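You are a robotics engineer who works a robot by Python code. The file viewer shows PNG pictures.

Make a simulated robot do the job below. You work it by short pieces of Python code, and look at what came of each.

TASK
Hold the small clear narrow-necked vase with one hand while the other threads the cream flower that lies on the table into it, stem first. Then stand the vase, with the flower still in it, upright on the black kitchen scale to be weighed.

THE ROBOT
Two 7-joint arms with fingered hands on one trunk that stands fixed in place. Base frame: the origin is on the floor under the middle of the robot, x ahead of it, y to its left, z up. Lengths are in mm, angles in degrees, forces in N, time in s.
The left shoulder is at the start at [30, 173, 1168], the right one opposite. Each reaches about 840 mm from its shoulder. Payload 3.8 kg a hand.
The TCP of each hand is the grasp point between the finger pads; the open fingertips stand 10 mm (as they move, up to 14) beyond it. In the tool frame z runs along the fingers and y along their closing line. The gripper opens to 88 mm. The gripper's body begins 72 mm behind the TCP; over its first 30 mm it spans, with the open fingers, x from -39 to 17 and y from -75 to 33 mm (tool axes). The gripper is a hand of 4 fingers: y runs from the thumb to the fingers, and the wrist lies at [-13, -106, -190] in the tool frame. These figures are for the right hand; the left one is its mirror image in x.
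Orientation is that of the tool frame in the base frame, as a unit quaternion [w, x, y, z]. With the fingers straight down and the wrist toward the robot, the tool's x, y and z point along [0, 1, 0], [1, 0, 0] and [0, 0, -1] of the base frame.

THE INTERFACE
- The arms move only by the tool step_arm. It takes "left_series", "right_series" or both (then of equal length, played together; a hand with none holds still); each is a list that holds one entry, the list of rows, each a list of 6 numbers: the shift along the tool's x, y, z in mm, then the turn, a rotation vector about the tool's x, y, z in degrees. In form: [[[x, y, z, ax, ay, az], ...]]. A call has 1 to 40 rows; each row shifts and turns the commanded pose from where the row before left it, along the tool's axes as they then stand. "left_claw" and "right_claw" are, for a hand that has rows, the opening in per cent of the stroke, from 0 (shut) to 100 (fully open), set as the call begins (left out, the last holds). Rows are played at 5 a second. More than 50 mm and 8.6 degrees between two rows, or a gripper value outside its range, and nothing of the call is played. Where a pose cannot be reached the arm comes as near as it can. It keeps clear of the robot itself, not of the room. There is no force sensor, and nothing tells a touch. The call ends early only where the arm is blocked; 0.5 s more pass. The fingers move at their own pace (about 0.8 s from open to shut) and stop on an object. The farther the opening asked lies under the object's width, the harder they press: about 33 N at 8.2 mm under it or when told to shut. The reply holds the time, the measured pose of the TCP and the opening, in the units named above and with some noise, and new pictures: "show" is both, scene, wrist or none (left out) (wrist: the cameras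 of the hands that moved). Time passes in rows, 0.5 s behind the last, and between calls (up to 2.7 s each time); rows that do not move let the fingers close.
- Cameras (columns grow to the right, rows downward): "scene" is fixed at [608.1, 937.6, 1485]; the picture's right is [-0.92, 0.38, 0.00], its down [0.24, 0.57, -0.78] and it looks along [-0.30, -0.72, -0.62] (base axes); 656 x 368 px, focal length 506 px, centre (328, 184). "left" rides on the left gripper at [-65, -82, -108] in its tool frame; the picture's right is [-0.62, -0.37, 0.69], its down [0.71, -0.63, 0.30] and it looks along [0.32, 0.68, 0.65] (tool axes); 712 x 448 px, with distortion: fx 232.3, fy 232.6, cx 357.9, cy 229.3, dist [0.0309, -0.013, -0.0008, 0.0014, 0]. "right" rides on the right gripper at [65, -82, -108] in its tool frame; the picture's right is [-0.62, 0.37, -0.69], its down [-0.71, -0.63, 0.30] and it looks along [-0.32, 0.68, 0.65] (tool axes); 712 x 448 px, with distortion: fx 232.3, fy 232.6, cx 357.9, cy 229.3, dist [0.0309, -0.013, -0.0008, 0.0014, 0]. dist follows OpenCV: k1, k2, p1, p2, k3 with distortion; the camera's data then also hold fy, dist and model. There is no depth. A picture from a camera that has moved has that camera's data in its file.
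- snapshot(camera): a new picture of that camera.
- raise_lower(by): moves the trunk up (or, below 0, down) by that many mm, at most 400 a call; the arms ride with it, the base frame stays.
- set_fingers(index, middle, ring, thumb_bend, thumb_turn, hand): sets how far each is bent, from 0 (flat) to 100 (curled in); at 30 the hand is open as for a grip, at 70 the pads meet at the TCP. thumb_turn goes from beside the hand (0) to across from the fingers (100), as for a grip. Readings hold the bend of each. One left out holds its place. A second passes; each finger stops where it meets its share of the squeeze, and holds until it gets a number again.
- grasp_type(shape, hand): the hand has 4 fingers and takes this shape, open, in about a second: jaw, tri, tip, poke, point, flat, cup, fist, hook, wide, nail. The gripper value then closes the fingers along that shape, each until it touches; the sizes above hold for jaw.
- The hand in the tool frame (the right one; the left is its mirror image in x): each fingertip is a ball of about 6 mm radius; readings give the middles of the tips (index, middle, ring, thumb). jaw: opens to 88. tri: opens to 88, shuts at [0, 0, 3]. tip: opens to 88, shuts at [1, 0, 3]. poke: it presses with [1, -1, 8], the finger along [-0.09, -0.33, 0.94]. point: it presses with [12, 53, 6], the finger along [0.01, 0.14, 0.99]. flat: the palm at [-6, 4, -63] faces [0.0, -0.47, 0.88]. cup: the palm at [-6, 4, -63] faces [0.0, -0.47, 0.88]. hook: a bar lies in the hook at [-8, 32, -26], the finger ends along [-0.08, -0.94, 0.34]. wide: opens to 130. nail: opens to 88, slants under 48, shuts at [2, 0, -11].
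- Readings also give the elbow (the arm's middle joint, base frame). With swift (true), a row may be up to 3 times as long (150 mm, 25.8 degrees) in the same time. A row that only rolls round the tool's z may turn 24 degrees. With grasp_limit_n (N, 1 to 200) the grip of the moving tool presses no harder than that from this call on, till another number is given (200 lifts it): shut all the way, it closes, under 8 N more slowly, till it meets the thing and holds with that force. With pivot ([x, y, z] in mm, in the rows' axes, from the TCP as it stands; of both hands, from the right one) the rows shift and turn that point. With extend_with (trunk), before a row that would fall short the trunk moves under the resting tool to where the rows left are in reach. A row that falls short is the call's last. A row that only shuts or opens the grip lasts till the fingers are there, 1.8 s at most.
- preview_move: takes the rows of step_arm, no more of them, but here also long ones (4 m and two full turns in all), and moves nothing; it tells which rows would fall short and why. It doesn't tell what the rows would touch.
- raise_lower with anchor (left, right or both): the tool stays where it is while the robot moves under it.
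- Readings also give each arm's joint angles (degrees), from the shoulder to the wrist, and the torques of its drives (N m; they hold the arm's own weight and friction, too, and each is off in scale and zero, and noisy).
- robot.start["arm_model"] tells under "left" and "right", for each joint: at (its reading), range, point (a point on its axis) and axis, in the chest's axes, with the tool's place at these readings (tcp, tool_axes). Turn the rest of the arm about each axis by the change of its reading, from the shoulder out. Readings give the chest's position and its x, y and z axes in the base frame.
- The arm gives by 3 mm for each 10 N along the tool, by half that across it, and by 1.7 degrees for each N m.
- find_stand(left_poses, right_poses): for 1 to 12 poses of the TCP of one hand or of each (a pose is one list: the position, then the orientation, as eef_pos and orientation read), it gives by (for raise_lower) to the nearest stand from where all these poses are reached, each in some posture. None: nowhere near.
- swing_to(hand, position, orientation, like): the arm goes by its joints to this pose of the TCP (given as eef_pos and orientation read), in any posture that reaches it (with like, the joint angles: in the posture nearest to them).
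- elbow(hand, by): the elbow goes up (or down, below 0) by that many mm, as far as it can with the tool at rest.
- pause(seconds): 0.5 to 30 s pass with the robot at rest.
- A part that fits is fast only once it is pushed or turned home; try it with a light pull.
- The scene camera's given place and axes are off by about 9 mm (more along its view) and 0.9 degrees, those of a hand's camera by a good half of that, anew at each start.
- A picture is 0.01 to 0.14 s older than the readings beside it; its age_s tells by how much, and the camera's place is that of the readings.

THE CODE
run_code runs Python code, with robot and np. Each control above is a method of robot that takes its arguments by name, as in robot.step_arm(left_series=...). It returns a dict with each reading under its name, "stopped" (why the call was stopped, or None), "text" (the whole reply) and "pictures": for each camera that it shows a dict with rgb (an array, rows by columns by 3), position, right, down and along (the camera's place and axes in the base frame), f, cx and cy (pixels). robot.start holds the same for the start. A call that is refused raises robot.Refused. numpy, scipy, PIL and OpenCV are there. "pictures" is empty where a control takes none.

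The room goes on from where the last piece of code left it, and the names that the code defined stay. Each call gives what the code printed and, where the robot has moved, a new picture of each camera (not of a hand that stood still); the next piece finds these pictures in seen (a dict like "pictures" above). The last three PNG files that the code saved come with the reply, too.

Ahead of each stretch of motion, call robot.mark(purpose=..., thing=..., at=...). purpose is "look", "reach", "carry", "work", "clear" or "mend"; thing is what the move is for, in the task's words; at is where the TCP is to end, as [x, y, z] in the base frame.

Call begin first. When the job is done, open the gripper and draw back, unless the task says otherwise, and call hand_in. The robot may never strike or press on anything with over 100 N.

Request:
begin()

```text
The code runs in /workdir/runs/start0.
t: 0.0
left_eef_pos: [396.2, 426.9, 1092.1]
left_orientation: [0.0, 0.707, 0.707, -0.001]
left_opening: 87.4
left_shape: jaw
left_bend: [30.0, 30.0, 30.0, 30.0, 97.0]
left_fingertips: [[-5.6, 49.3, 2.2], [8.4, 50.1, 3.2], [23.0, 50.2, -0.3], [-0.6, -50.6, 0.7]]
left_joint angles: [31.3, 4.4, -8.0, 116.1, 28.8, 21.5, -69.1]
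left_joint torques: [-2.76, -10.95, 0.9, -4.34, 0.26, -0.05, -0.11]
left_elbow: [81.3, 313.8, 1455.8]
right_eef_pos: [522.5, -31.8, 1063.0]
right_orientation: [0.0, 0.707, 0.707, 0.0]
right_opening: 87.8
right_shape: jaw
right_bend: [30.0, 30.0, 30.0, 30.0, 97.0]
right_fingertips: [[4.3, 49.4, 2.1], [-8.6, 49.8, 3.6], [-22.4, 50.0, -0.1], [0.6, -49.8, 0.2]]
right_joint angles: [-22.4, 33.2, -1.4, 109.6, -79.0, 28.1, 84.3]
right_joint torques: [-4.6, -9.35, 2.05, -3.75, -0.28, -0.01, -0.03]
right_elbow: [221.5, -183.8, 1430.5]
trunk travel left (down, up): [-175.0, 415.0]
chest position: [-0.0, -1.2, 1167.4]
chest axes: [[1.0, 0.0, -0.0002], [0.0, 1.0, -0.0001], [0.0002, 0.0001, 1.0]]
at 0 s; pictures: scene, right, left
```

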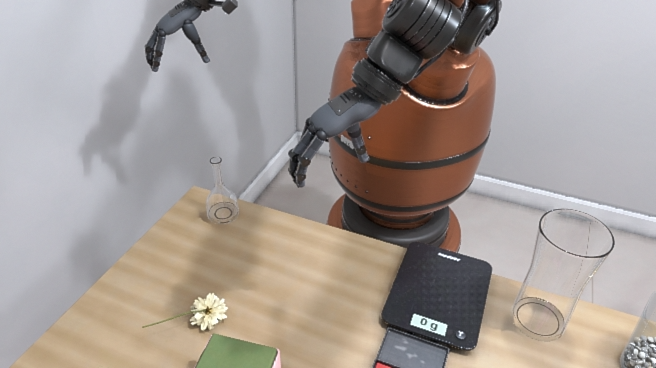

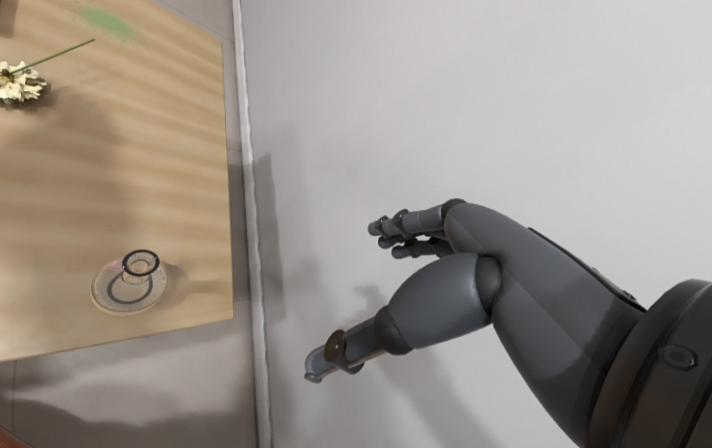

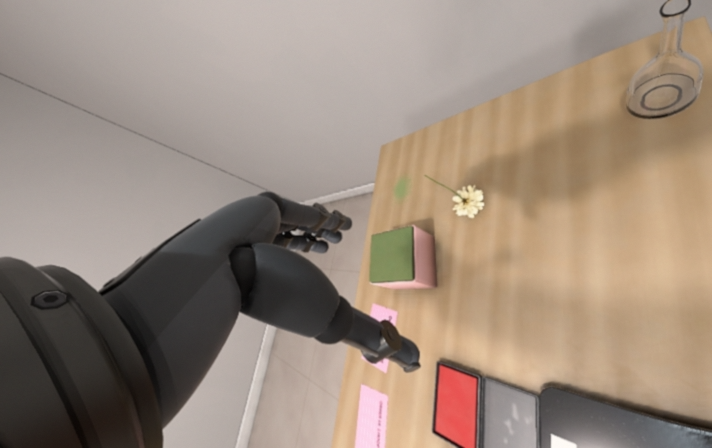

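```python
import numpy as np, cv2, json
from PIL import Image
S=robot.start
print(S.keys())
for k,p in S['pictures'].items():
    print(k,{a:(b if a!='rgb' else b.shape) for a,b in p.items()})
print(S['arm_model'])
def crop(p,x0,y0,x1,y1,s,name):
    im=Image.fromarray(p['rgb'][y0:y1,x0:x1].astype('uint8')).resize(((x1-x0)*s,(y1-y0)*s),Image.BICUBIC)
    im.save(name)
P0=S['pictures']
crop(P0['scene'],0,0,656,368,2,'a.png')
crop(P0['right'],0,0,712,448,2,'b.png')
crop(P0['left'],0,0,712,448,2,'c.png')
```

```text
dict_keys(['stopped', 'text', 't', 'left_eef_pos', 'left_orientation', 'left_opening', 'left_shape', 'left_bend', 'left_fingertips', 'left_joint angles', 'left_joint torques', 'left_elbow', 'right_eef_pos', 'right_orientation', 'right_opening', 'right_shape', 'right_bend', 'right_fingertips', 'right_joint angles', 'right_joint torques', 'right_elbow', 'trunk travel left (down, up)', 'chest position', 'chest axes', 'pictures', 'arm_model'])
scene {'position': array([ 608.1,  937.6, 1485. ]), 'right': array([-0.9247,  0.3807,  0.    ]), 'down': array([ 0.2367,  0.575 , -0.7832]), 'along': array([-0.2982, -0.7242, -0.6218]), 'f': 505.5, 'cx': 328.0, 'cy': 184.0, 'age_s': 0.1, 'rgb': (368, 656, 3)}
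right {'position': array([ 440.8,   34.4, 1170.7]), 'right': array([ 0.369 , -0.6195,  0.6929]), 'down': array([-0.6297, -0.715 , -0.3039]), 'along': array([ 0.6836, -0.3242, -0.6539]), 'f': 232.3, 'cx': 357.9, 'cy': 229.3, 'fy': 232.6, 'dist': array([ 0.0309, -0.013 , -0.0008,  0.0014,  0.    ]), 'model': 'radial', 'age_s': 0.033, 'rgb': (448, 712, 3)}
left {'position': array([ 314.2,  359.9, 1201.3]), 'right': array([-0.3682, -0.6185, -0.6942]), 'down': array([-0.6303,  0.7149, -0.3027]), 'along': array([ 0.6835,  0.3261, -0.653 ]), 'f': 232.3, 'cx': 357.9, 'cy': 229.3, 'fy': 232.6, 'dist': array([ 0.0309, -0.013 , -0.0008,  0.0014,  0.    ]), 'model': 'radial', 'age_s': 0.03, 'rgb': (448, 712, 3)}
{'left': {'at': [31.29, 4.4, -7.98, 116.06, 28.77, 21.52, -69.09], 'range': [[-129.0, 129.0], [-84.0, 118.0], [-147.0, 147.0], [2.0, 147.0], [-164.0, 164.0], [-115.0, 115.0], [-172.0, 172.0]], 'point': [[29.8, 119.1, -148.3], [29.7, 173.3, 0.3], [36.0, 210.0, 89.6], [78.2, 315.7, 287.7], [155.6, 369.3, 249.4], [290.1, 438.7, 115.0], [332.2, 438.7, 59.1]], 'axis': [[-0.0002, 0.3428, 0.9394], [-0.5193, 0.8028, -0.2931], [-0.0653, -0.3792, -0.923], [-0.6326, 0.7311, -0.2556], [-0.6646, -0.3429, 0.6639], [-0.7459, 0.357, -0.5623], [-0.602, -0.0002, 0.7985]], 'slides': [False, False, False, False, False, False, False], 'tcp': [396.0, 426.1, -74.8], 'tool_axes': [[-0.0001, 1.0, 0.0002], [1.0, 0.0001, 0.0002], [0.0002, 0.0002, -1.0]]}, 'right': {'at': [-22.38, 33.15, -1.42, 109.62, -79.0, 28.12, 84.29], 'range': [[-129.0, 129.0], [-84.0, 118.0], [-147.0, 147.0], [2.0, 147.0], [-164.0, 164.0], [-115.0, 115.0], [-172.0, 172.0]], 'point': [[29.8, -119.3, -148.3], [29.7, -173.6, 0.3], [78.6, -182.4, 83.2], [220.5, -186.6, 262.2], [300.9, -139.4, 221.6], [415.9, -44.5, 84.8], [458.0, -44.5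, 28.9]], 'axis': [[0.0002, 0.343, -0.9394], [-0.3808, 0.8686, 0.3171], [0.5055, -0.0916, 0.858], [-0.3615, 0.8804, 0.307], [0.5683, 0.469, -0.676], [-0.7946, 0.0994, -0.599], [0.602, 0.0001, -0.7985]], 'slides': [False, False, False, False, False, False, False], 'tcp': [521.8, -31.9, -105.0], 'tool_axes': [[-0.0001, 1.0, 0.0], [1.0, 0.0001, 0.0002], [0.0002, 0.0, -1.0]]}}
at 0 s; pictures: a.png, b.png, c.png
```

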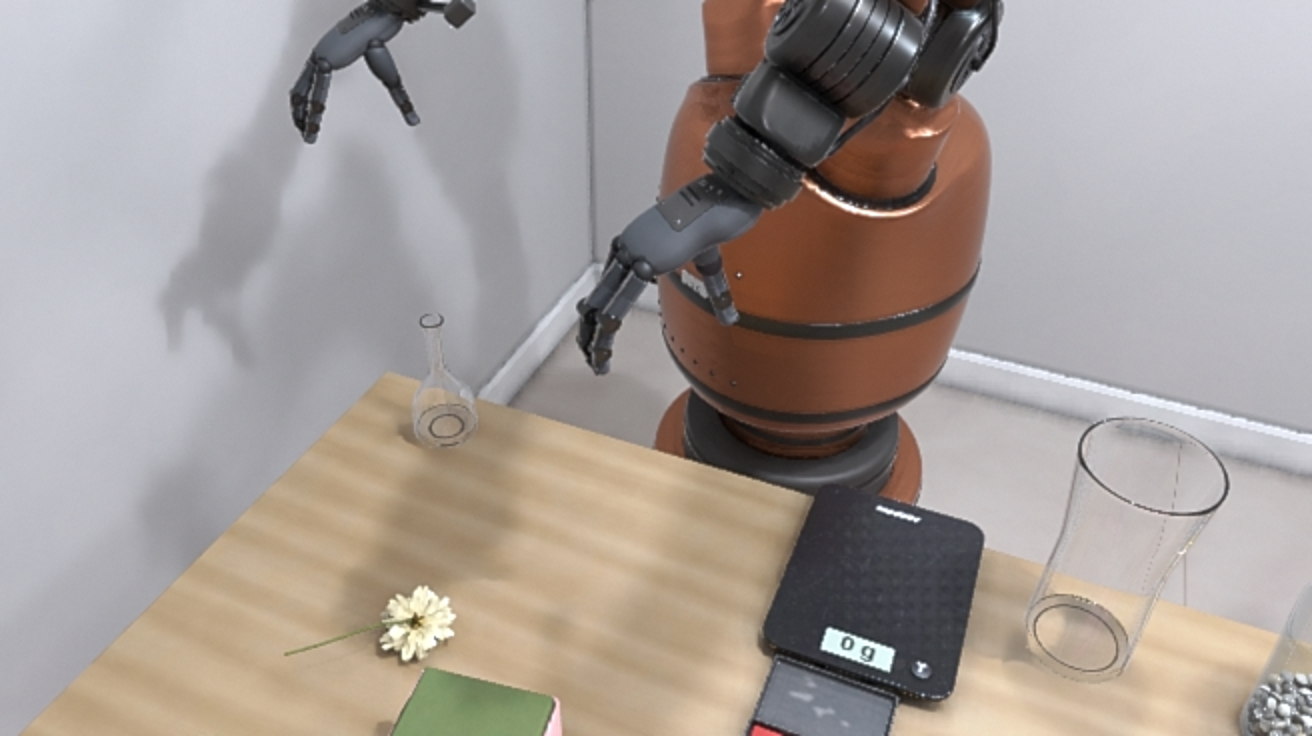

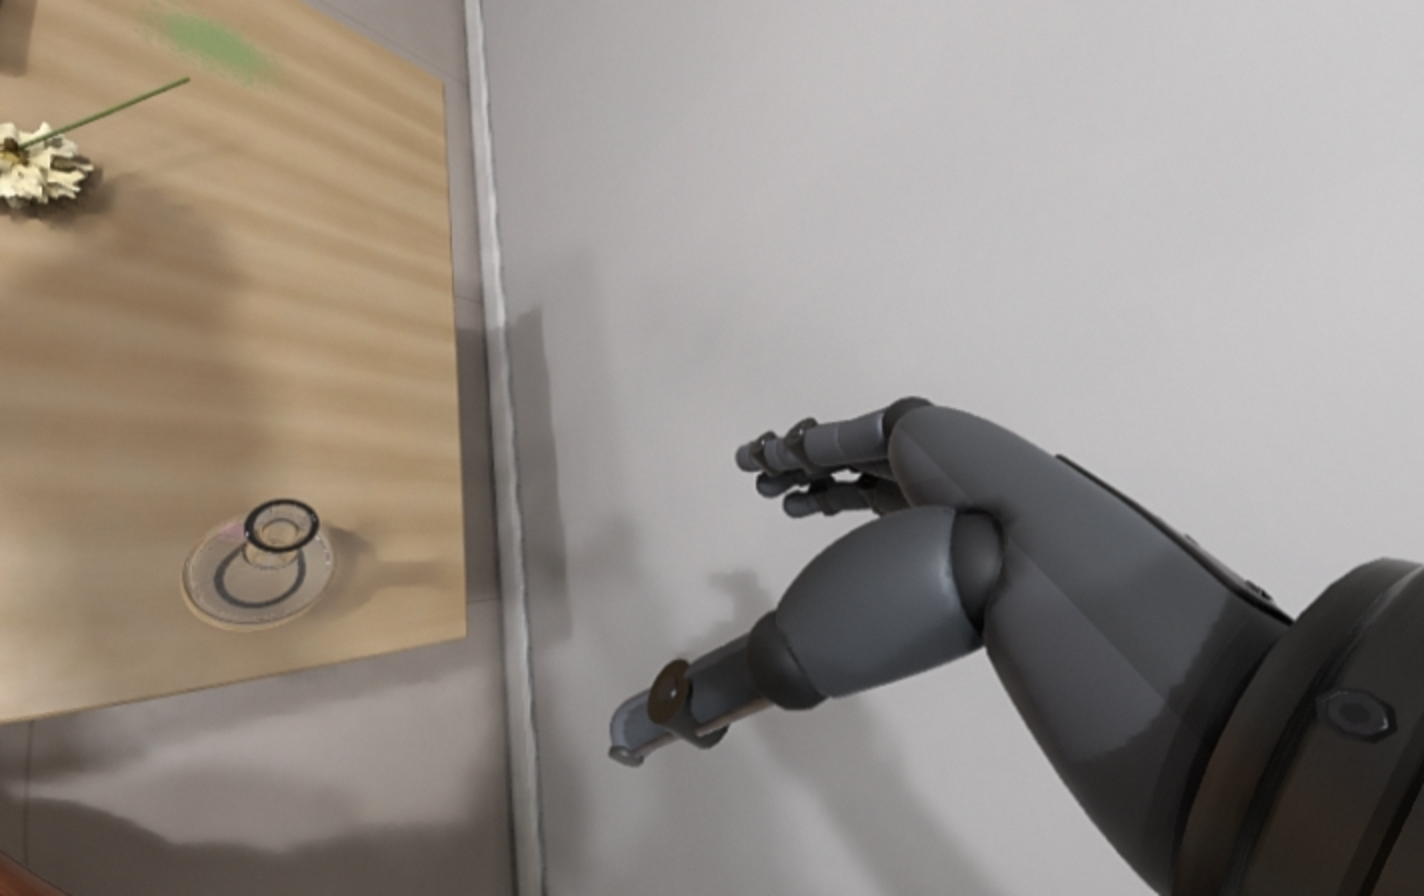

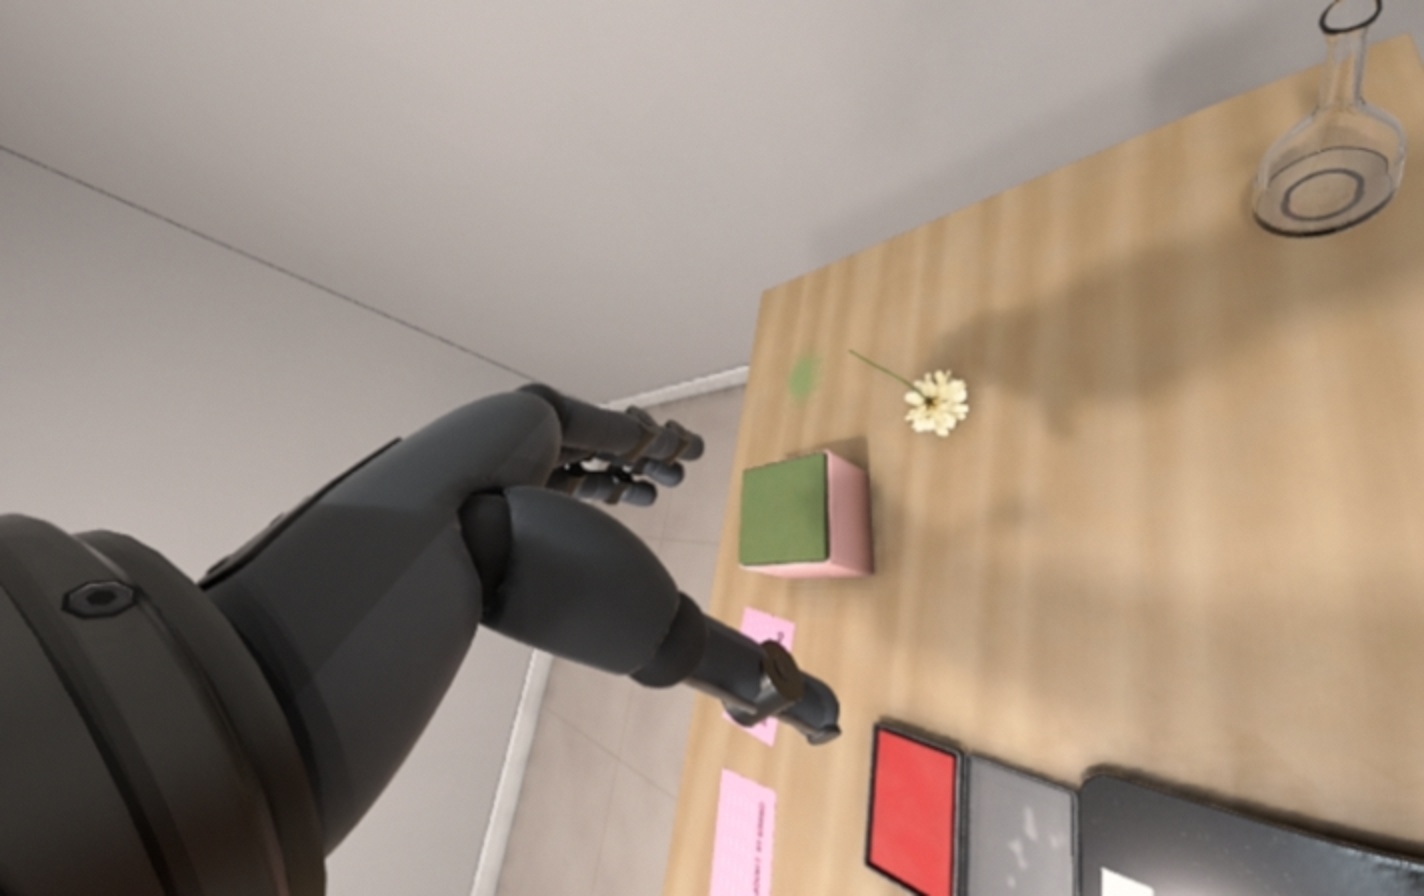

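```python
def ray(p,u,v):
    if 'dist' in p:
        K=np.array([[p['f'],0,p['cx']],[0,p['fy'],p['cy']],[0,0,1.]])
        x,y=cv2.undistortPointsIter(np.array([[[u,v]]],float),K,np.array(p['dist']),None,None,(3,100,1e-9))[0,0]
    else:
        x,y=(u-p['cx'])/p['f'],(v-p['cy'])/p['f']
    d=p['along']+x*p['right']+y*p['down']
    return np.array(p['position'],float),d/np.linalg.norm(d)
def proj(p,X):
    X=np.atleast_2d(X)-p['position']
    c=np.stack([X@p['right'],X@p['down'],X@p['along']],1)
    if 'dist' in p:
        K=np.array([[p['f'],0,p['cx']],[0,p['fy'],p['cy']],[0,0,1.]])
        return cv2.projectPoints(c,np.zeros(3),np.zeros(3),K,np.array(p['dist']))[0][:,0]
    return np.stack([p['cx']+p['f']*c[:,0]/c[:,2],p['cy']+p['f']*c[:,1]/c[:,2]],1)
def tri(obs):
    A=np.zeros((3,3));b=np.zeros(3);R=[]
    for p,u,v in obs:
        o,d=ray(p,u,v);M=np.eye(3)-np.outer(d,d);A+=M;b+=M@o;R.append((o,M))
    X=np.linalg.solve(A,b)
    return X.round(1),[round(float(np.linalg.norm(M@(X-o))),1) for o,M in R]
def onz(p,u,v,z):
    o,d=ray(p,u,v);return (o+d*(z-o[2])/d[2]).round(1)
from PIL import ImageDraw
def zoom(p,x0,y0,x1,y1,s,name=None,step=10,pts=None):
    im=Image.fromarray(p['rgb'][y0:y1,x0:x1].astype('uint8')).resize(((x1-x0)*s,(y1-y0)*s),Image.BICUBIC)
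    d=ImageDraw.Draw(im)
    for x in range((x0//step+1)*step,x1,step):
        X=(x-x0+.5)*s; d.line([X,0,X,8],fill=(255,0,0)); d.text((X+2,8),str(x),fill=(255,0,0))
    for y in range((y0//step+1)*step,y1,step):
        Y=(y-y0+.5)*s; d.line([0,Y,8,Y],fill=(255,0,0)); d.text((10,Y-4),str(y),fill=(255,0,0))
    if pts is not None:
        for u,v in pts:
            X=(u-x0+.5)*s;Y=(v-y0+.5)*s; d.ellipse([X-1.5,Y-1.5,X+1.5,Y+1.5],fill=(0,0,255))
    if name: im.save(name)
    return im
def side(ims,name):
    W=sum(i.width for i in ims);H=max(i.height for i in ims)
    o=Image.new('RGB',(W,H));x=0
    for i in ims:o.paste(i,(x,0));x+=i.width
    o.save(name)
side([zoom(P0['scene'],185,145,255,235,8),zoom(P0['right'],80,235,180,325,6),zoom(P0['left'],615,0,712,130,6)],'a.png')
side([zoom(P0['scene'],135,280,240,345,7),zoom(P0['right'],0,25,105,120,6)],'b.png')
side([zoom(P0['left'],415,165,495,230,10)],'c.png')
```

```text
at 0 s; pictures: a.png, b.png, c.png
```

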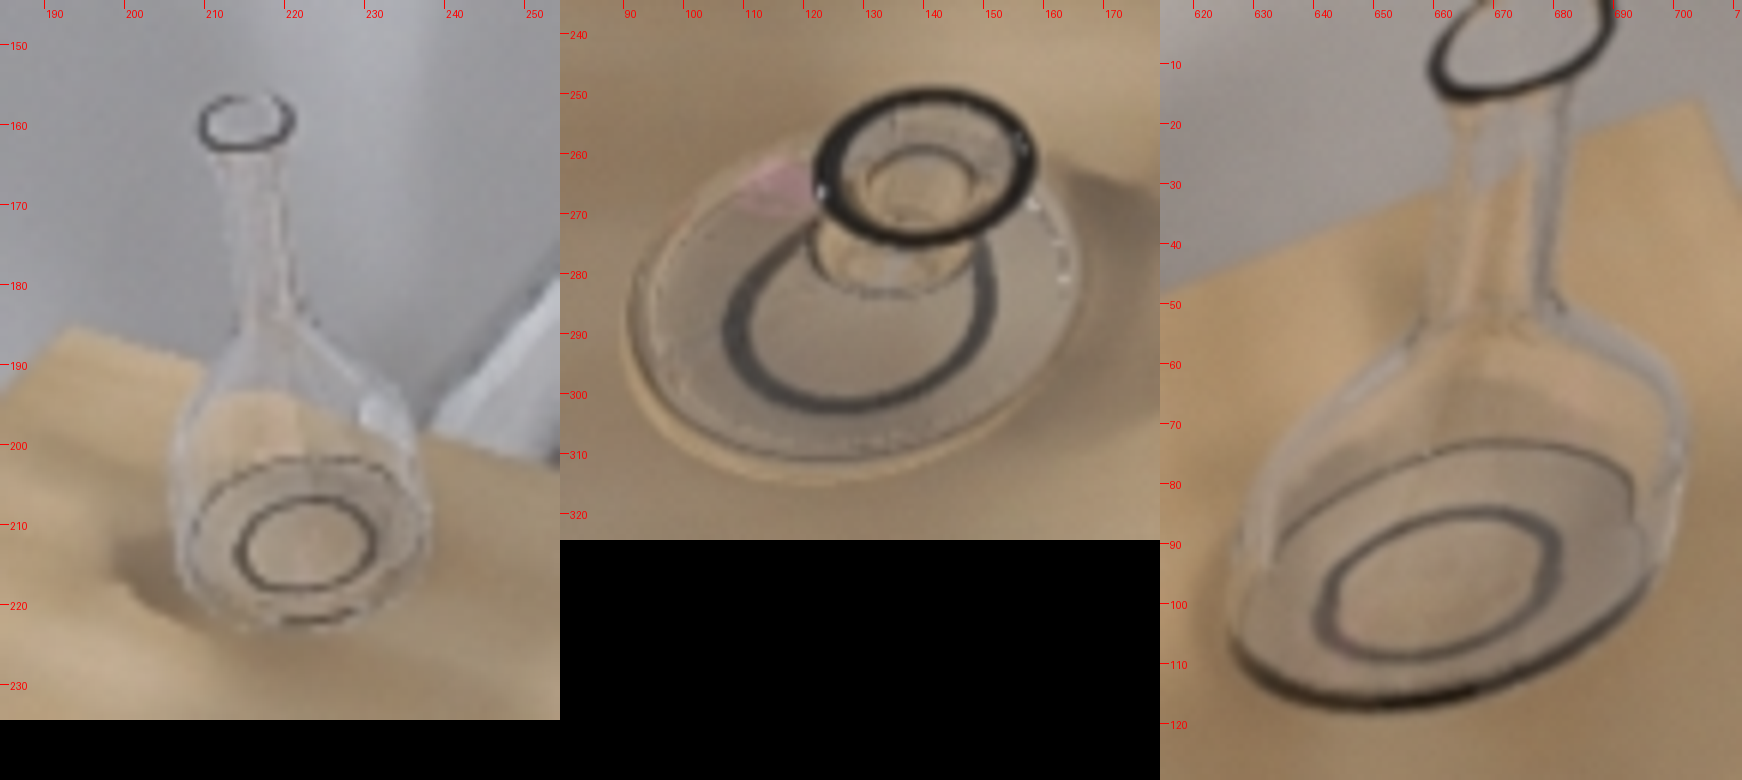

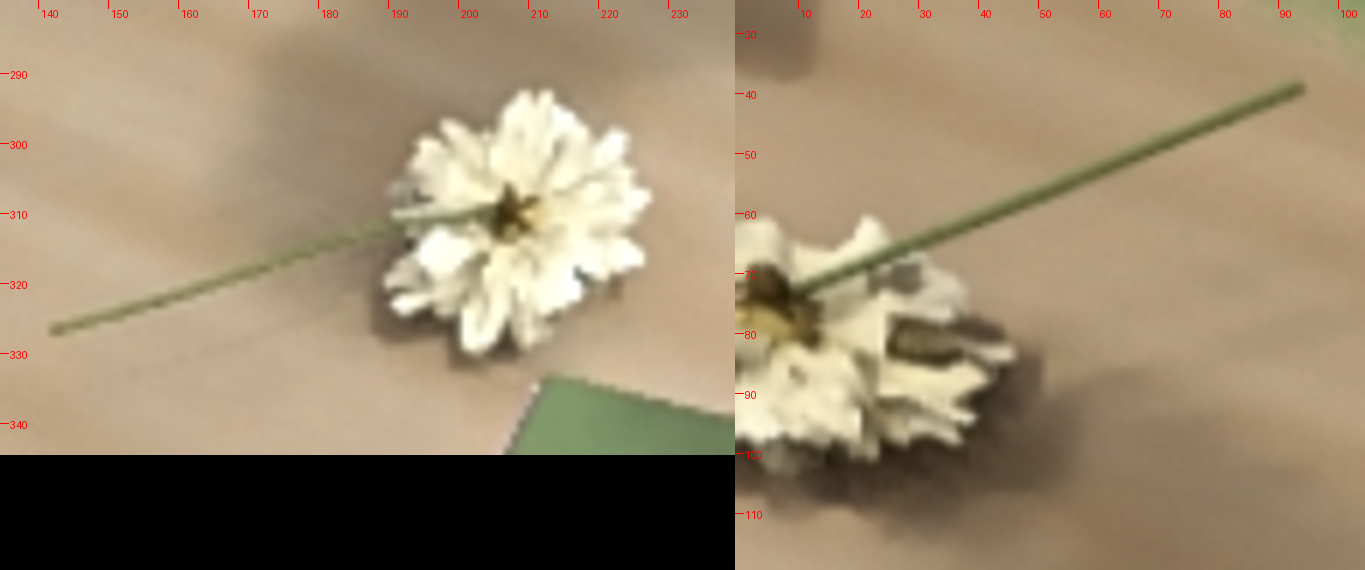

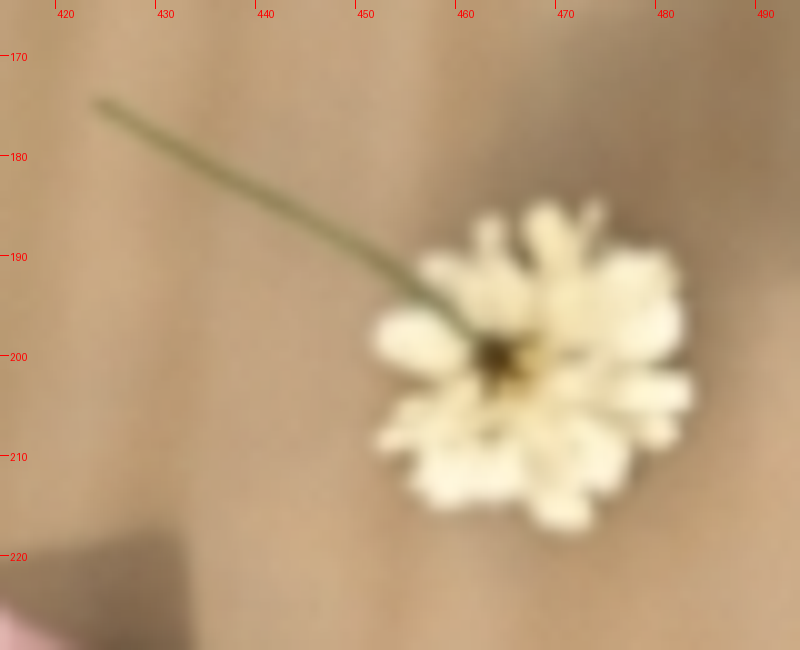

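```python
s,r,l=P0['scene'],P0['right'],P0['left']
print('stem end',tri([(s,141.8,326.7),(r,94,39),(l,424,174.5)]))
for pr in [[(s,141.8,326.7),(r,94,39)],[(s,141.8,326.7),(l,424,174.5)],[(r,94,39),(l,424,174.5)]]: print('  ',tri(pr))
print('calyx',tri([(s,207,309.5),(r,5,73),(l,464,200)]))
for pr in [[(s,207,309.5),(r,5,73)],[(s,207,309.5),(l,464,200)],[(r,5,73),(l,464,200)]]: print('  ',tri(pr))
print('mouth',tri([(s,215.3,159.6),(r,140.3,262.2),(l,674.5,4)]))
print('bottom ring',tri([(s,222.7,212.5),(r,129,286),(l,661,97)]))
print('corner',tri([(s,193.5,185.3),(r,233,317.5),(l,703.5,16)]))
print('far corner',tri([(r,221,41),(l,381.5,145.5)]))
print('box',tri([(s,212.5,333),(l,413.5,225)]))
zoom(s,350,230,520,368,6,'a.png')
zoom(l,410,340,712,448,5,'b.png')
```

```text
stem end (array([700.1, 350.3, 780.9]), [0.9, 4.3, 5.0])
   (array([698.7, 349.2, 777.8]), [1.2, 1.2])
   (array([700.2, 352.5, 785.3]), [2.2, 2.2])
   (array([700.4, 350. , 781.2]), [4.6, 4.6])
calyx (array([591.1, 339.9, 760.9]), [1.3, 5.0, 4.4])
   (array([589.4, 339.9, 758.4]), [2.7, 2.7])
   (array([593.3, 340.6, 762.6]), [1.9, 1.9])
   (array([588.8, 338.4, 764.8]), [4.4, 4.4])
mouth (array([500.5,  67.2, 882.1]), [3.7, 4.8, 6.1])
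bottom ring (array([501.2,  67.4, 734.8]), [3.1, 6.5, 4.0])
corner (array([544.6, -67. , 727. ]), [2.1, 6.4, 6.1])
far corner (array([972.7, 364.6, 730.9]), [5.4, 5.4])
box (array([595.8, 437.6, 822.3]), [1.4, 1.4])
at 0 s; pictures: a.png, b.png
```

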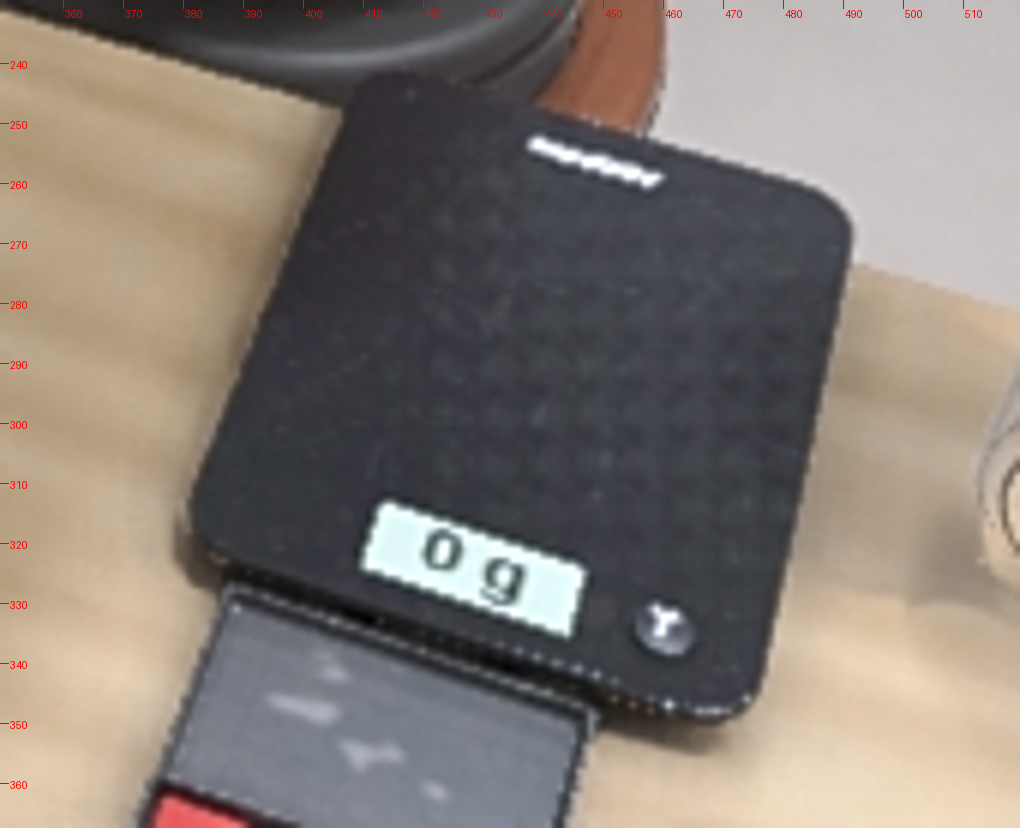

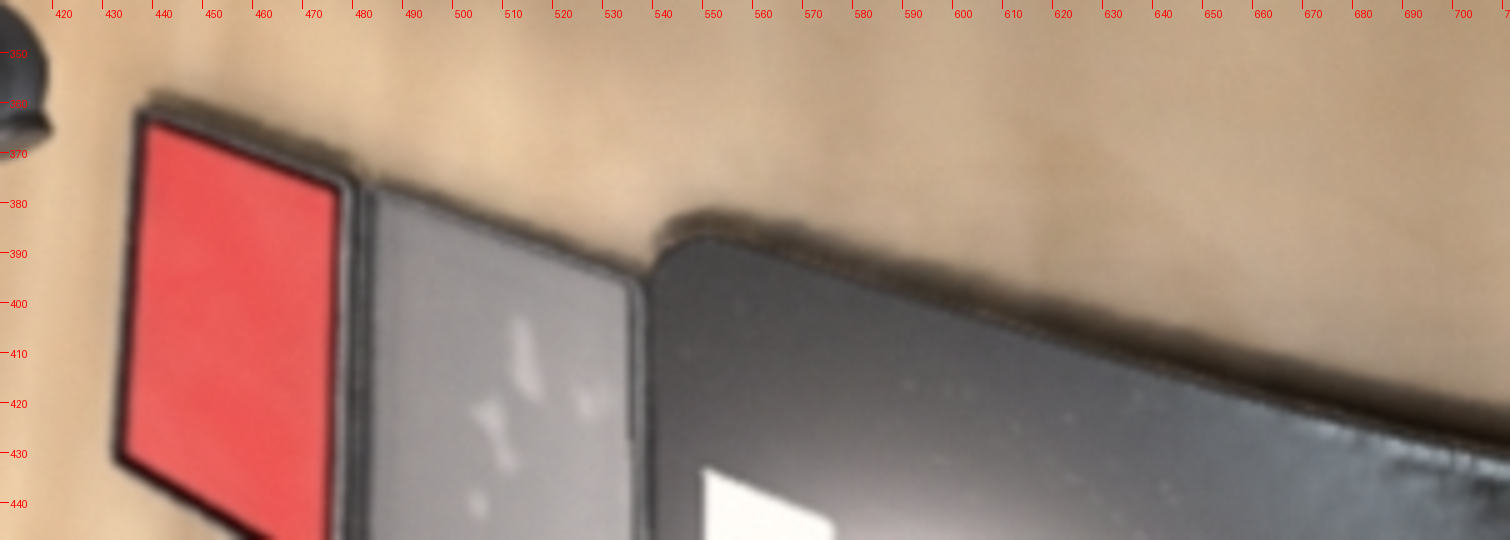

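```python
from scipy.spatial.transform import Rotation as Rot
def Rq(q): return Rot.from_quat([q[1],q[2],q[3],q[0]]).as_matrix()
def qR(R):
    q=Rot.from_matrix(R).as_quat(); return [float(q[3]),float(q[0]),float(q[1]),float(q[2])]
def tips(S,h): return np.array(S[h+'_eef_pos'])+np.array(S[h+'_fingertips'])@Rq(S[h+'_orientation']).T
print('display corner',tri([(s,413,313),(l,550.5,433)]),tri([(s,409.5,324),(l,550.5,433)]))
print('red corner',tri([(s,376.5,362),(l,477,377.5)]))
print('grey corner',tri([(s,387,327),(l,538,395)]))
for nm,uv in dict(sc1=(408,240),sc2=(493,263),sc3=(474,352),sc4=(378,320),btn=(460,334),disp=(428,324)).items(): print(nm,onz(s,*uv,750))
for nm,uv in dict(glass=(539,318),jar=(648,352),edge1=(300,216),edge2=(620,312),edge3=(20,362)).items(): print(nm,onz(s,*uv,730))
print('glass top',[onz(s,576,233,z) for z in (900,930,960)])
print('box',[onz(s,*uv,822) for uv in [(212.5,333),(278,348)]],[onz(l,*uv,822) for uv in [(413.5,225),(414,281),(370,282),(371,234)]])
side([zoom(s,135,0,245,85,7,pts=proj(s,tips(S,'right'))),zoom(s,275,110,385,200,7,pts=proj(s,tips(S,'left')))],'a.png')
side([zoom(r,290,190,450,400,5,pts=proj(r,tips(S,'right'))),zoom(l,280,190,440,400,5,pts=proj(l,tips(S,'left')))],'b.png')
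```

```text
display corner (array([266.5, 489.3, 768.2]), [1.5, 1.5]) (array([268.3, 494.2, 745.3]), [3.1, 3.1])
red corner (array([355.2, 537.1, 742.7]), [2.0, 2.0])
grey corner (array([304. , 478.4, 734.8]), [2.5, 2.5])
sc1 [174.2 315.  750. ]
sc2 [ 52.  433.8 750. ]
sc3 [202.6 585.  750. ]
sc4 [320.3 468.  750. ]
btn [204.2 546.8 750. ]
disp [243.9 508.5 750. ]
glass [ 42.4 561.8 730. ]
jar [-80.8 687.6 730. ]
edge1 [347.2 140.4 730. ]
edge2 [-103.   607.4  730. ]
edge3 [901.3 303.6 730. ]
glass top [array([ -3.1, 533.7, 900. ]), array([ 28.3, 554.4, 930. ]), array([ 59.6, 575.2, 960. ])]
box [array([594.8, 438.6, 822. ]), array([509.7, 502.1, 822. ])] [array([597.4, 437. , 822. ]), array([508.9, 503.5, 822. ]), array([575.4, 588.1, 822. ]), array([667.3, 525.9, 822. ])]
at 0 s; pictures: a.png, b.png
```

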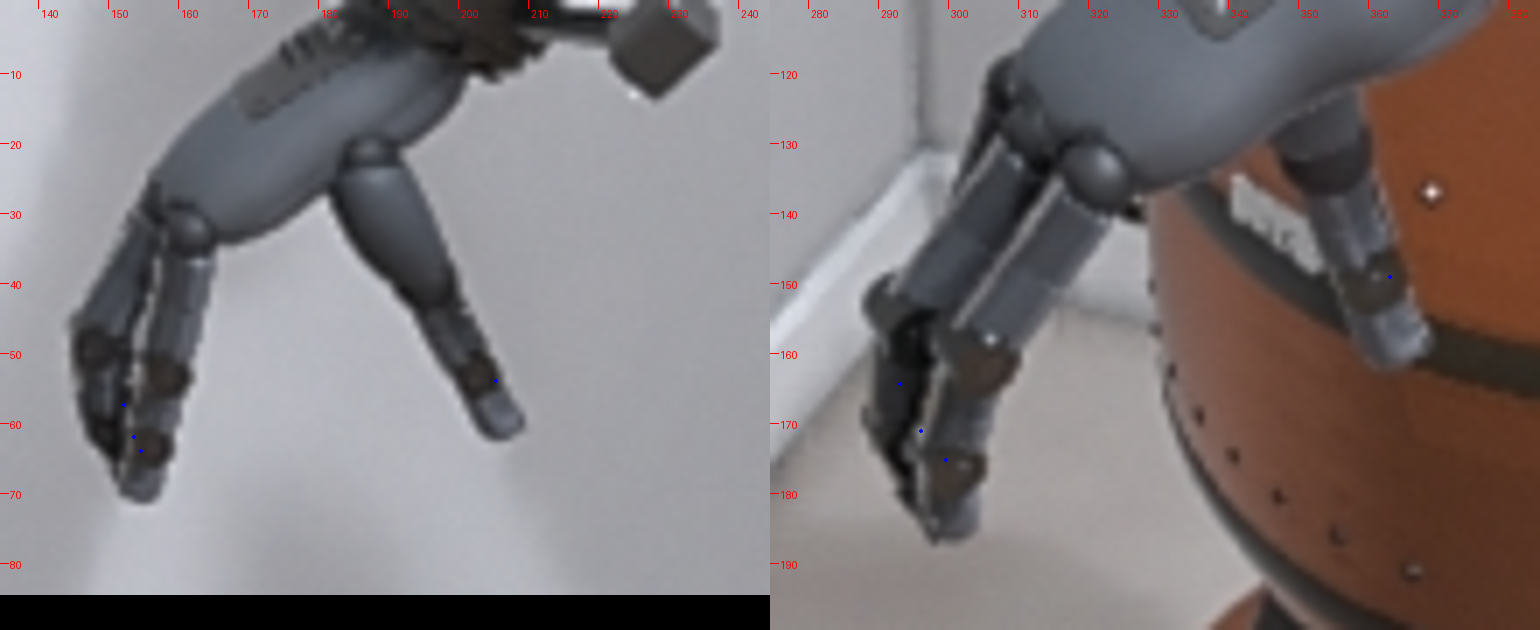

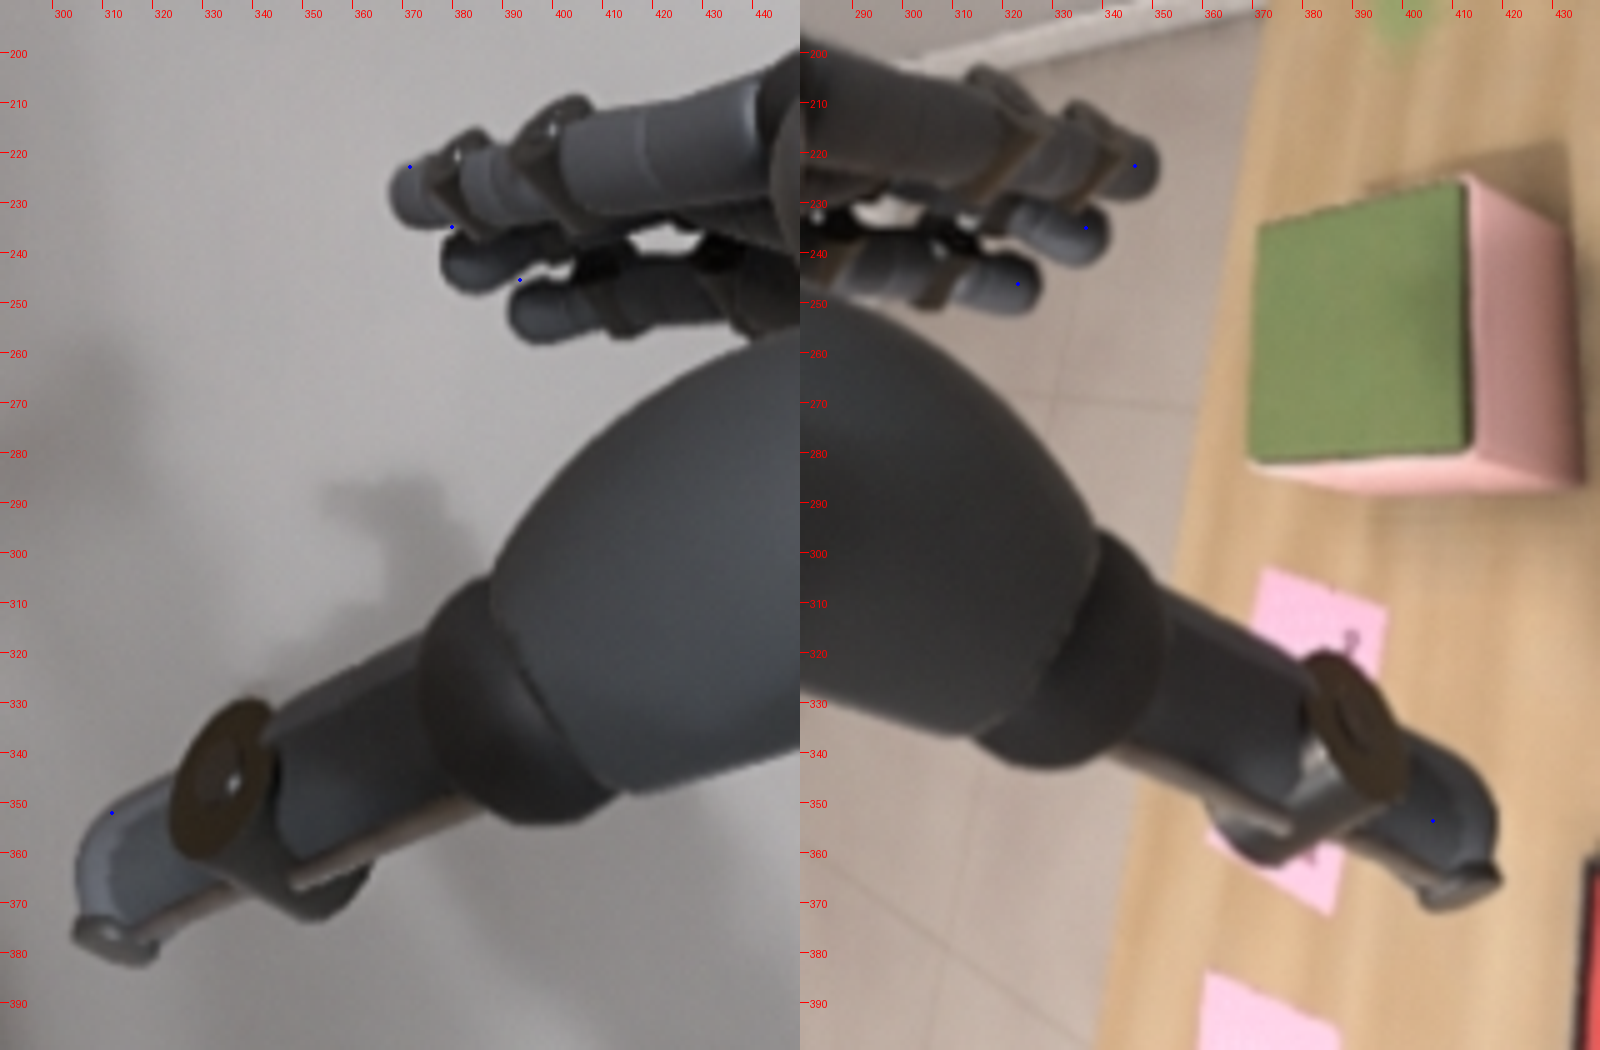

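```python
def avgsnap(cam,n=6):
    ps=[]
    for i in range(n):
        o=robot.snapshot(camera=cam); ps.append(o['pictures'][cam])
    p=dict(ps[0]); p['rgb']=np.mean([q['rgb'].astype(float) for q in ps],0)
    for k in ('position','right','down','along'): p[k]=np.mean([q[k] for q in ps],0)
    p['cam']=cam
    return p,o
s0,o=avgsnap('scene'); print(o.keys(), o['text'][:600])
r0,o=avgsnap('right'); l0,o=avgsnap('left')
print(o['text'])
for p in (s0,r0,l0): print(p['position'],p['along'])
side([zoom(s0,180,145,255,235,9),zoom(s0,195,322,295,368,9)],'a.png')
side([zoom(r0,205,25,245,65,10),zoom(r0,215,300,255,340,10),zoom(r0,360,210,420,270,10)],'b.png')
side([zoom(l0,365,130,405,170,10),zoom(l0,675,0,712,40,10),zoom(l0,360,205,445,300,8)],'c.png')
```

```text
dict_keys(['stopped', 'text', 'taken', 'pictures']) taken
taken
[ 608.1  937.6 1485. ] [-0.2982 -0.7242 -0.6218]
[ 440.8   34.4 1170.7] [ 0.6836 -0.3242 -0.6539]
[ 314.2  359.9 1201.3] [ 0.6835  0.3261 -0.653 ]
at 0 s; pictures: a.png, b.png, c.png
```

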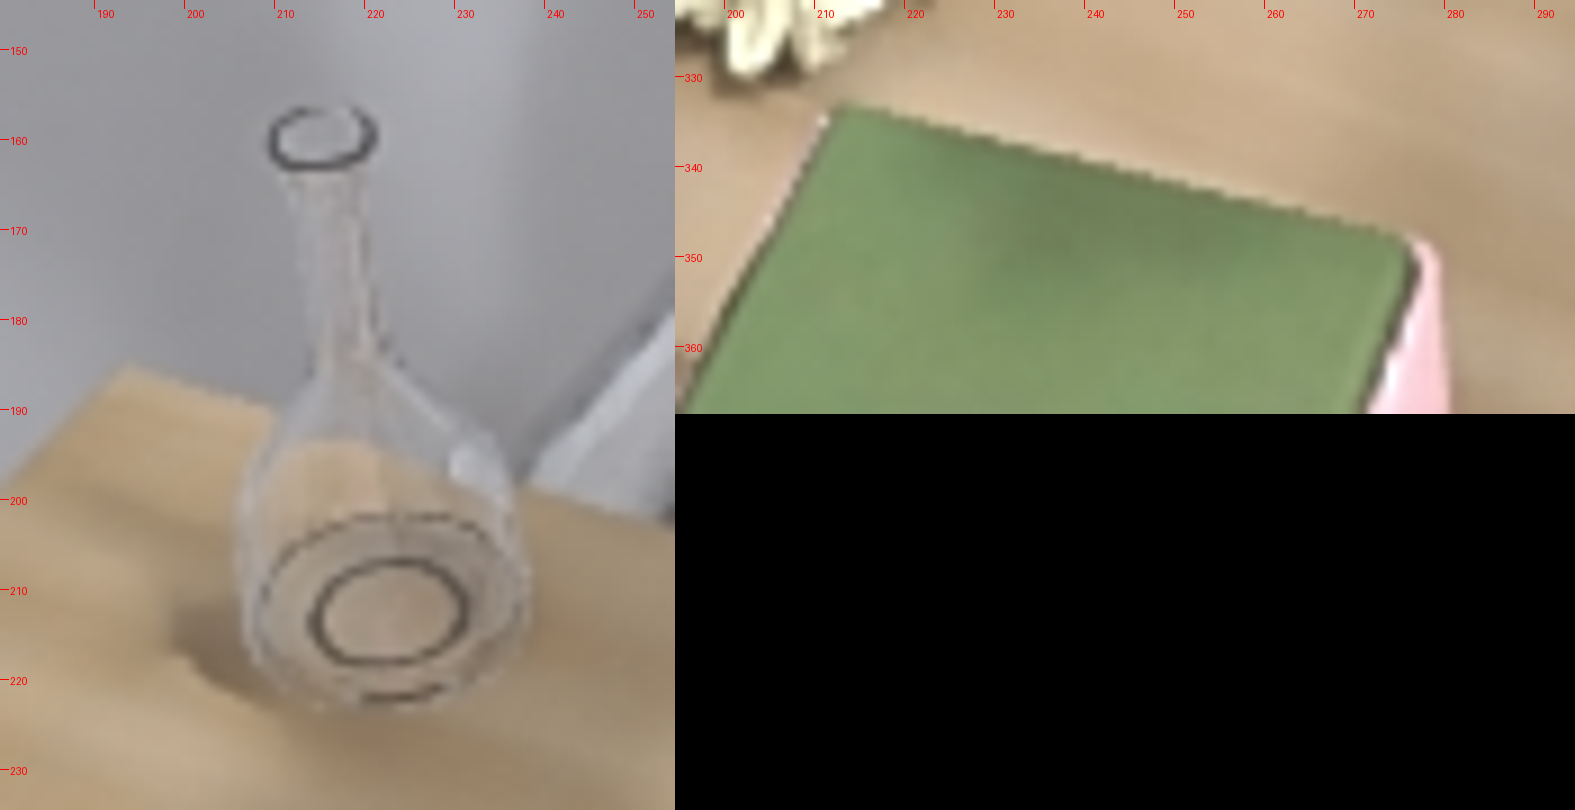

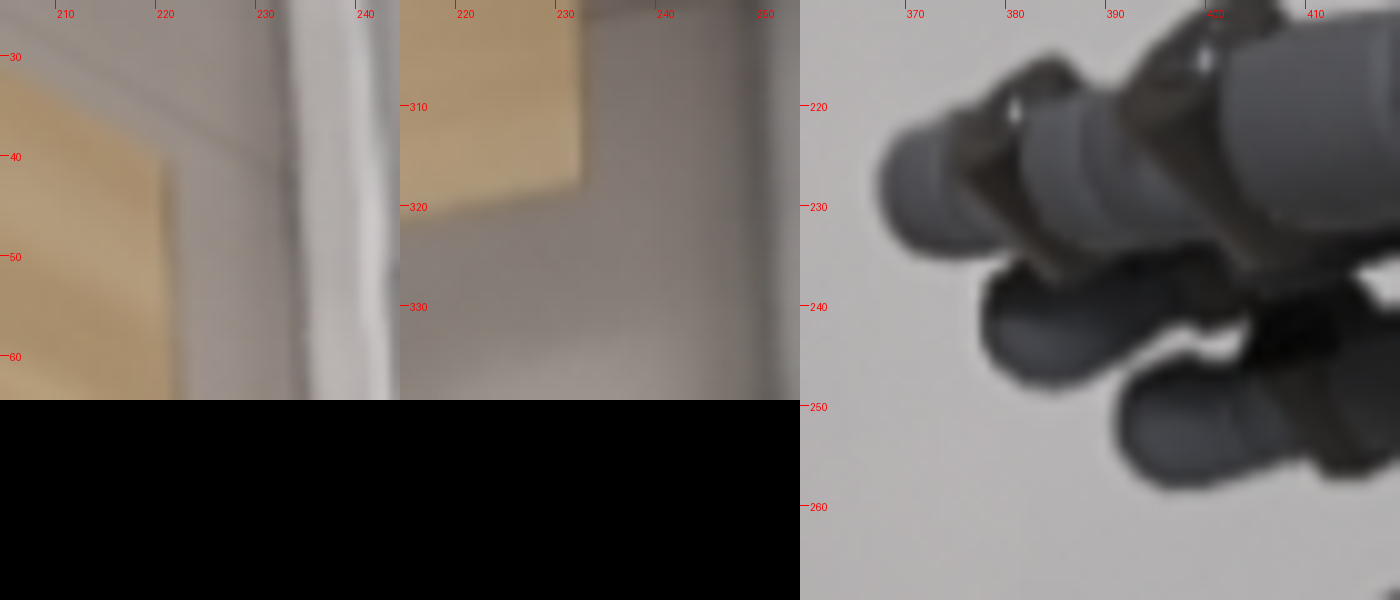

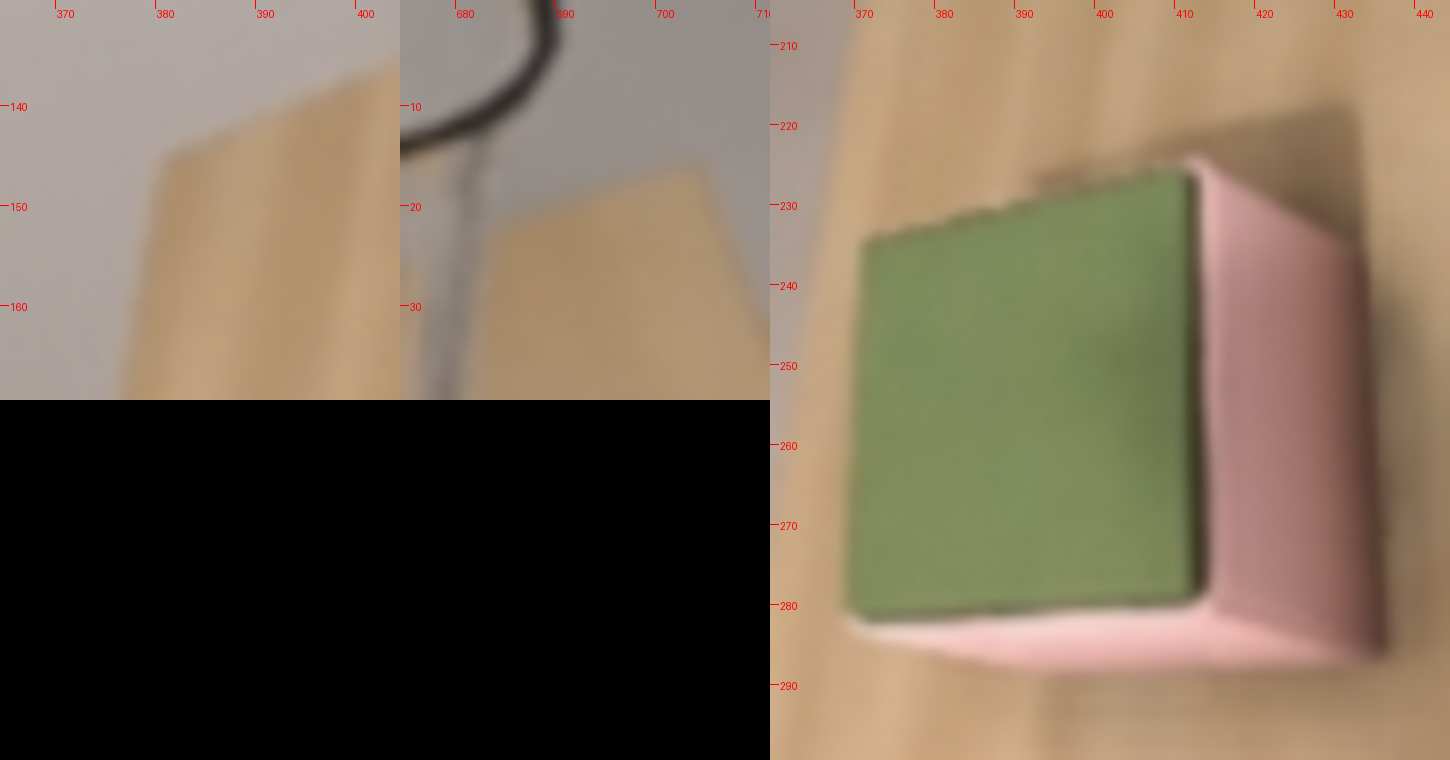

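```python
from scipy.optimize import least_squares
CAL={'scene':np.zeros(6),'left':np.zeros(6),'right':np.zeros(6)}
def cor(p,c=None):
    c=CAL[p['cam']] if c is None else c
    M=np.stack([p['right'],p['down'],p['along']],1)
    U,_,Vt=np.linalg.svd(M);M=U@Vt
    M2=M@Rot.from_rotvec(np.radians(c[3:])).as_matrix()
    q=dict(p);q['position']=p['position']+M@c[:3];q['right'],q['down'],q['along']=M2.T
    return q
OBS=[]  # (picture, name or known xyz, u, v, sigma)
def add(name,*o,sig=0.7):
    for p,u,v in o: OBS.append((p,name,u,v,sig))
add('stem',(s0,141.8,326.7),(r0,94,39),(l0,424,174.5))
add('calyx',(s0,207,309.5),(r0,5,73),(l0,464,200),sig=1.5)
add('mouth',(s0,215.3,159.8),(r0,140.3,262.2)); add('mouth',(l0,674.5,4.5),sig=1.5)
add('ring',(s0,222.7,212.5),(r0,129,286),(l0,661,97),sig=0.8)
add('c1',(s0,193.5,185.2),(r0,233,318),(l0,704,15))
add('c2',(r0,221.3,40.5),(l0,380.7,145))
add('b1',(s0,212.5,332.8),(l0,412,224.7)); add('b2',(s0,276.5,348),(l0,412.5,279.5))
add('disp',(s0,409.3,324.3),(l0,550.3,432.8)); add('red',(s0,376.5,362),(l0,477,377.5))
tR,tL=tips(S,'right'),tips(S,'left')
for X,uv in zip(tR[:3],[(374,228.5),(384.5,241.7),(397.5,251.8)]): add(X,(r0,*uv),sig=1.2)
add(tR[3],(r0,316,362),sig=3)
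for X,uv in zip(tL[:3],[(345,223),(335,236.5),(321.5,246)]): add(X,(l0,*uv),sig=1.2)
add(tL[3],(l0,407,355),sig=3)
add(tR[0],(s0,154.7,68.3),sig=1);add(tR[3],(s0,205.8,58.8),sig=1)
add(tL[2],(s0,300.5,182.5),sig=1.2);add(tL[3],(s0,364,157),sig=1.2)
PTS={}
def extra(P): return [(P['c1'][2]-P['c2'][2])/0.5,(P['b1'][2]-P['b2'][2])/0.7,*(P['mouth'][:2]-P['ring'][:2])/0.5]
def BA(verbose=True):
    names=sorted({o[1] for o in OBS if isinstance(o[1],str)})
    x0=[CAL['scene'],CAL['left'],CAL['right']]
    for n in names:
        x0.append(PTS[n] if n in PTS else tri([(cor(o[0]),o[2],o[3]) for o in OBS if isinstance(o[1],str) and o[1]==n])[0])
    x0=np.concatenate(x0)
    def un(x): return {'scene':x[:6],'left':x[6:12],'right':x[12:18]},{n:x[18+3*i:21+3*i] for i,n in enumerate(names)}
    def f(x):
        C,P=un(x);res=[];cache={}
        for p,n,u,v,sg in OBS:
            if id(p) not in cache: cache[id(p)]=cor(p,C[p['cam']])
            res+=list((proj(cache[id(p)],P[n] if isinstance(n,str) else n)[0]-[u,v])/sg)
        res+=list(C['scene']/[5,5,9,.6,.6,.6])+list(C['left']/[3,3,4,.4,.4,.4])+list(C['right']/[3,3,4,.4,.4,.4])+extra(P)
        return np.array(res)
    o=least_squares(f,x0,loss='soft_l1',f_scale=2)
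    C,P=un(o.x);CAL.update(C);PTS.update(P)
    sd=np.sqrt(np.diag(np.linalg.inv(o.jac.T@o.jac)));Cs,Ps=un(sd)
    if verbose:
        for k in C: print(k,C[k].round(2),Cs[k].round(2))
        for k in P: print(k,P[k].round(1),Ps[k].round(1))
        rr=f(o.x)
        print('rms',np.sqrt(np.mean(rr**2)).round(2),[(ob[0]['cam'],ob[1] if isinstance(ob[1],str) else 'tip',(rr[2*i:2*i+2]*ob[4]).round(1).tolist()) for i,ob in enumerate(OBS) if np.abs(rr[2*i:2*i+2]).max()>1.5])
BA()
```

```text
scene [-5.78 -5.58 -3.87  0.34  0.47 -0.51] [2.93 3.12 4.76 0.24 0.2  0.22]
left [-0.47 -0.07  1.49  0.04  0.53  0.14] [0.92 0.94 1.5  0.22 0.22 0.18]
right [-2.88 -3.33  1.53  0.49  0.12  0.09] [0.94 0.99 1.61 0.25 0.23 0.21]
b1 [590.8 434.9 829.8] [1.9 1.5 2.3]
b2 [507.3 498.1 829.9] [1.7 1.7 2.3]
c1 [539.8 -59.1 742.4] [1.7 2.3 3.7]
c2 [960.  361.8 742.5] [5.2 2.6 3.8]
calyx [586.9 337.8 769. ] [2.2 1.9 3.3]
disp [265.9 490.8 756.5] [1.9 1.9 3.5]
mouth [497.9  70.4 890.7] [1.2 1.2 2. ]
red [351.4 532.4 751.7] [1.8 2.  3.2]
ring [497.8  70.6 746.4] [1.3 1.3 3. ]
stem [695.  347.9 787.5] [2.2 1.5 2.6]
rms 0.47 []
at 0 s; pictures: none, as the robot has not moved
```

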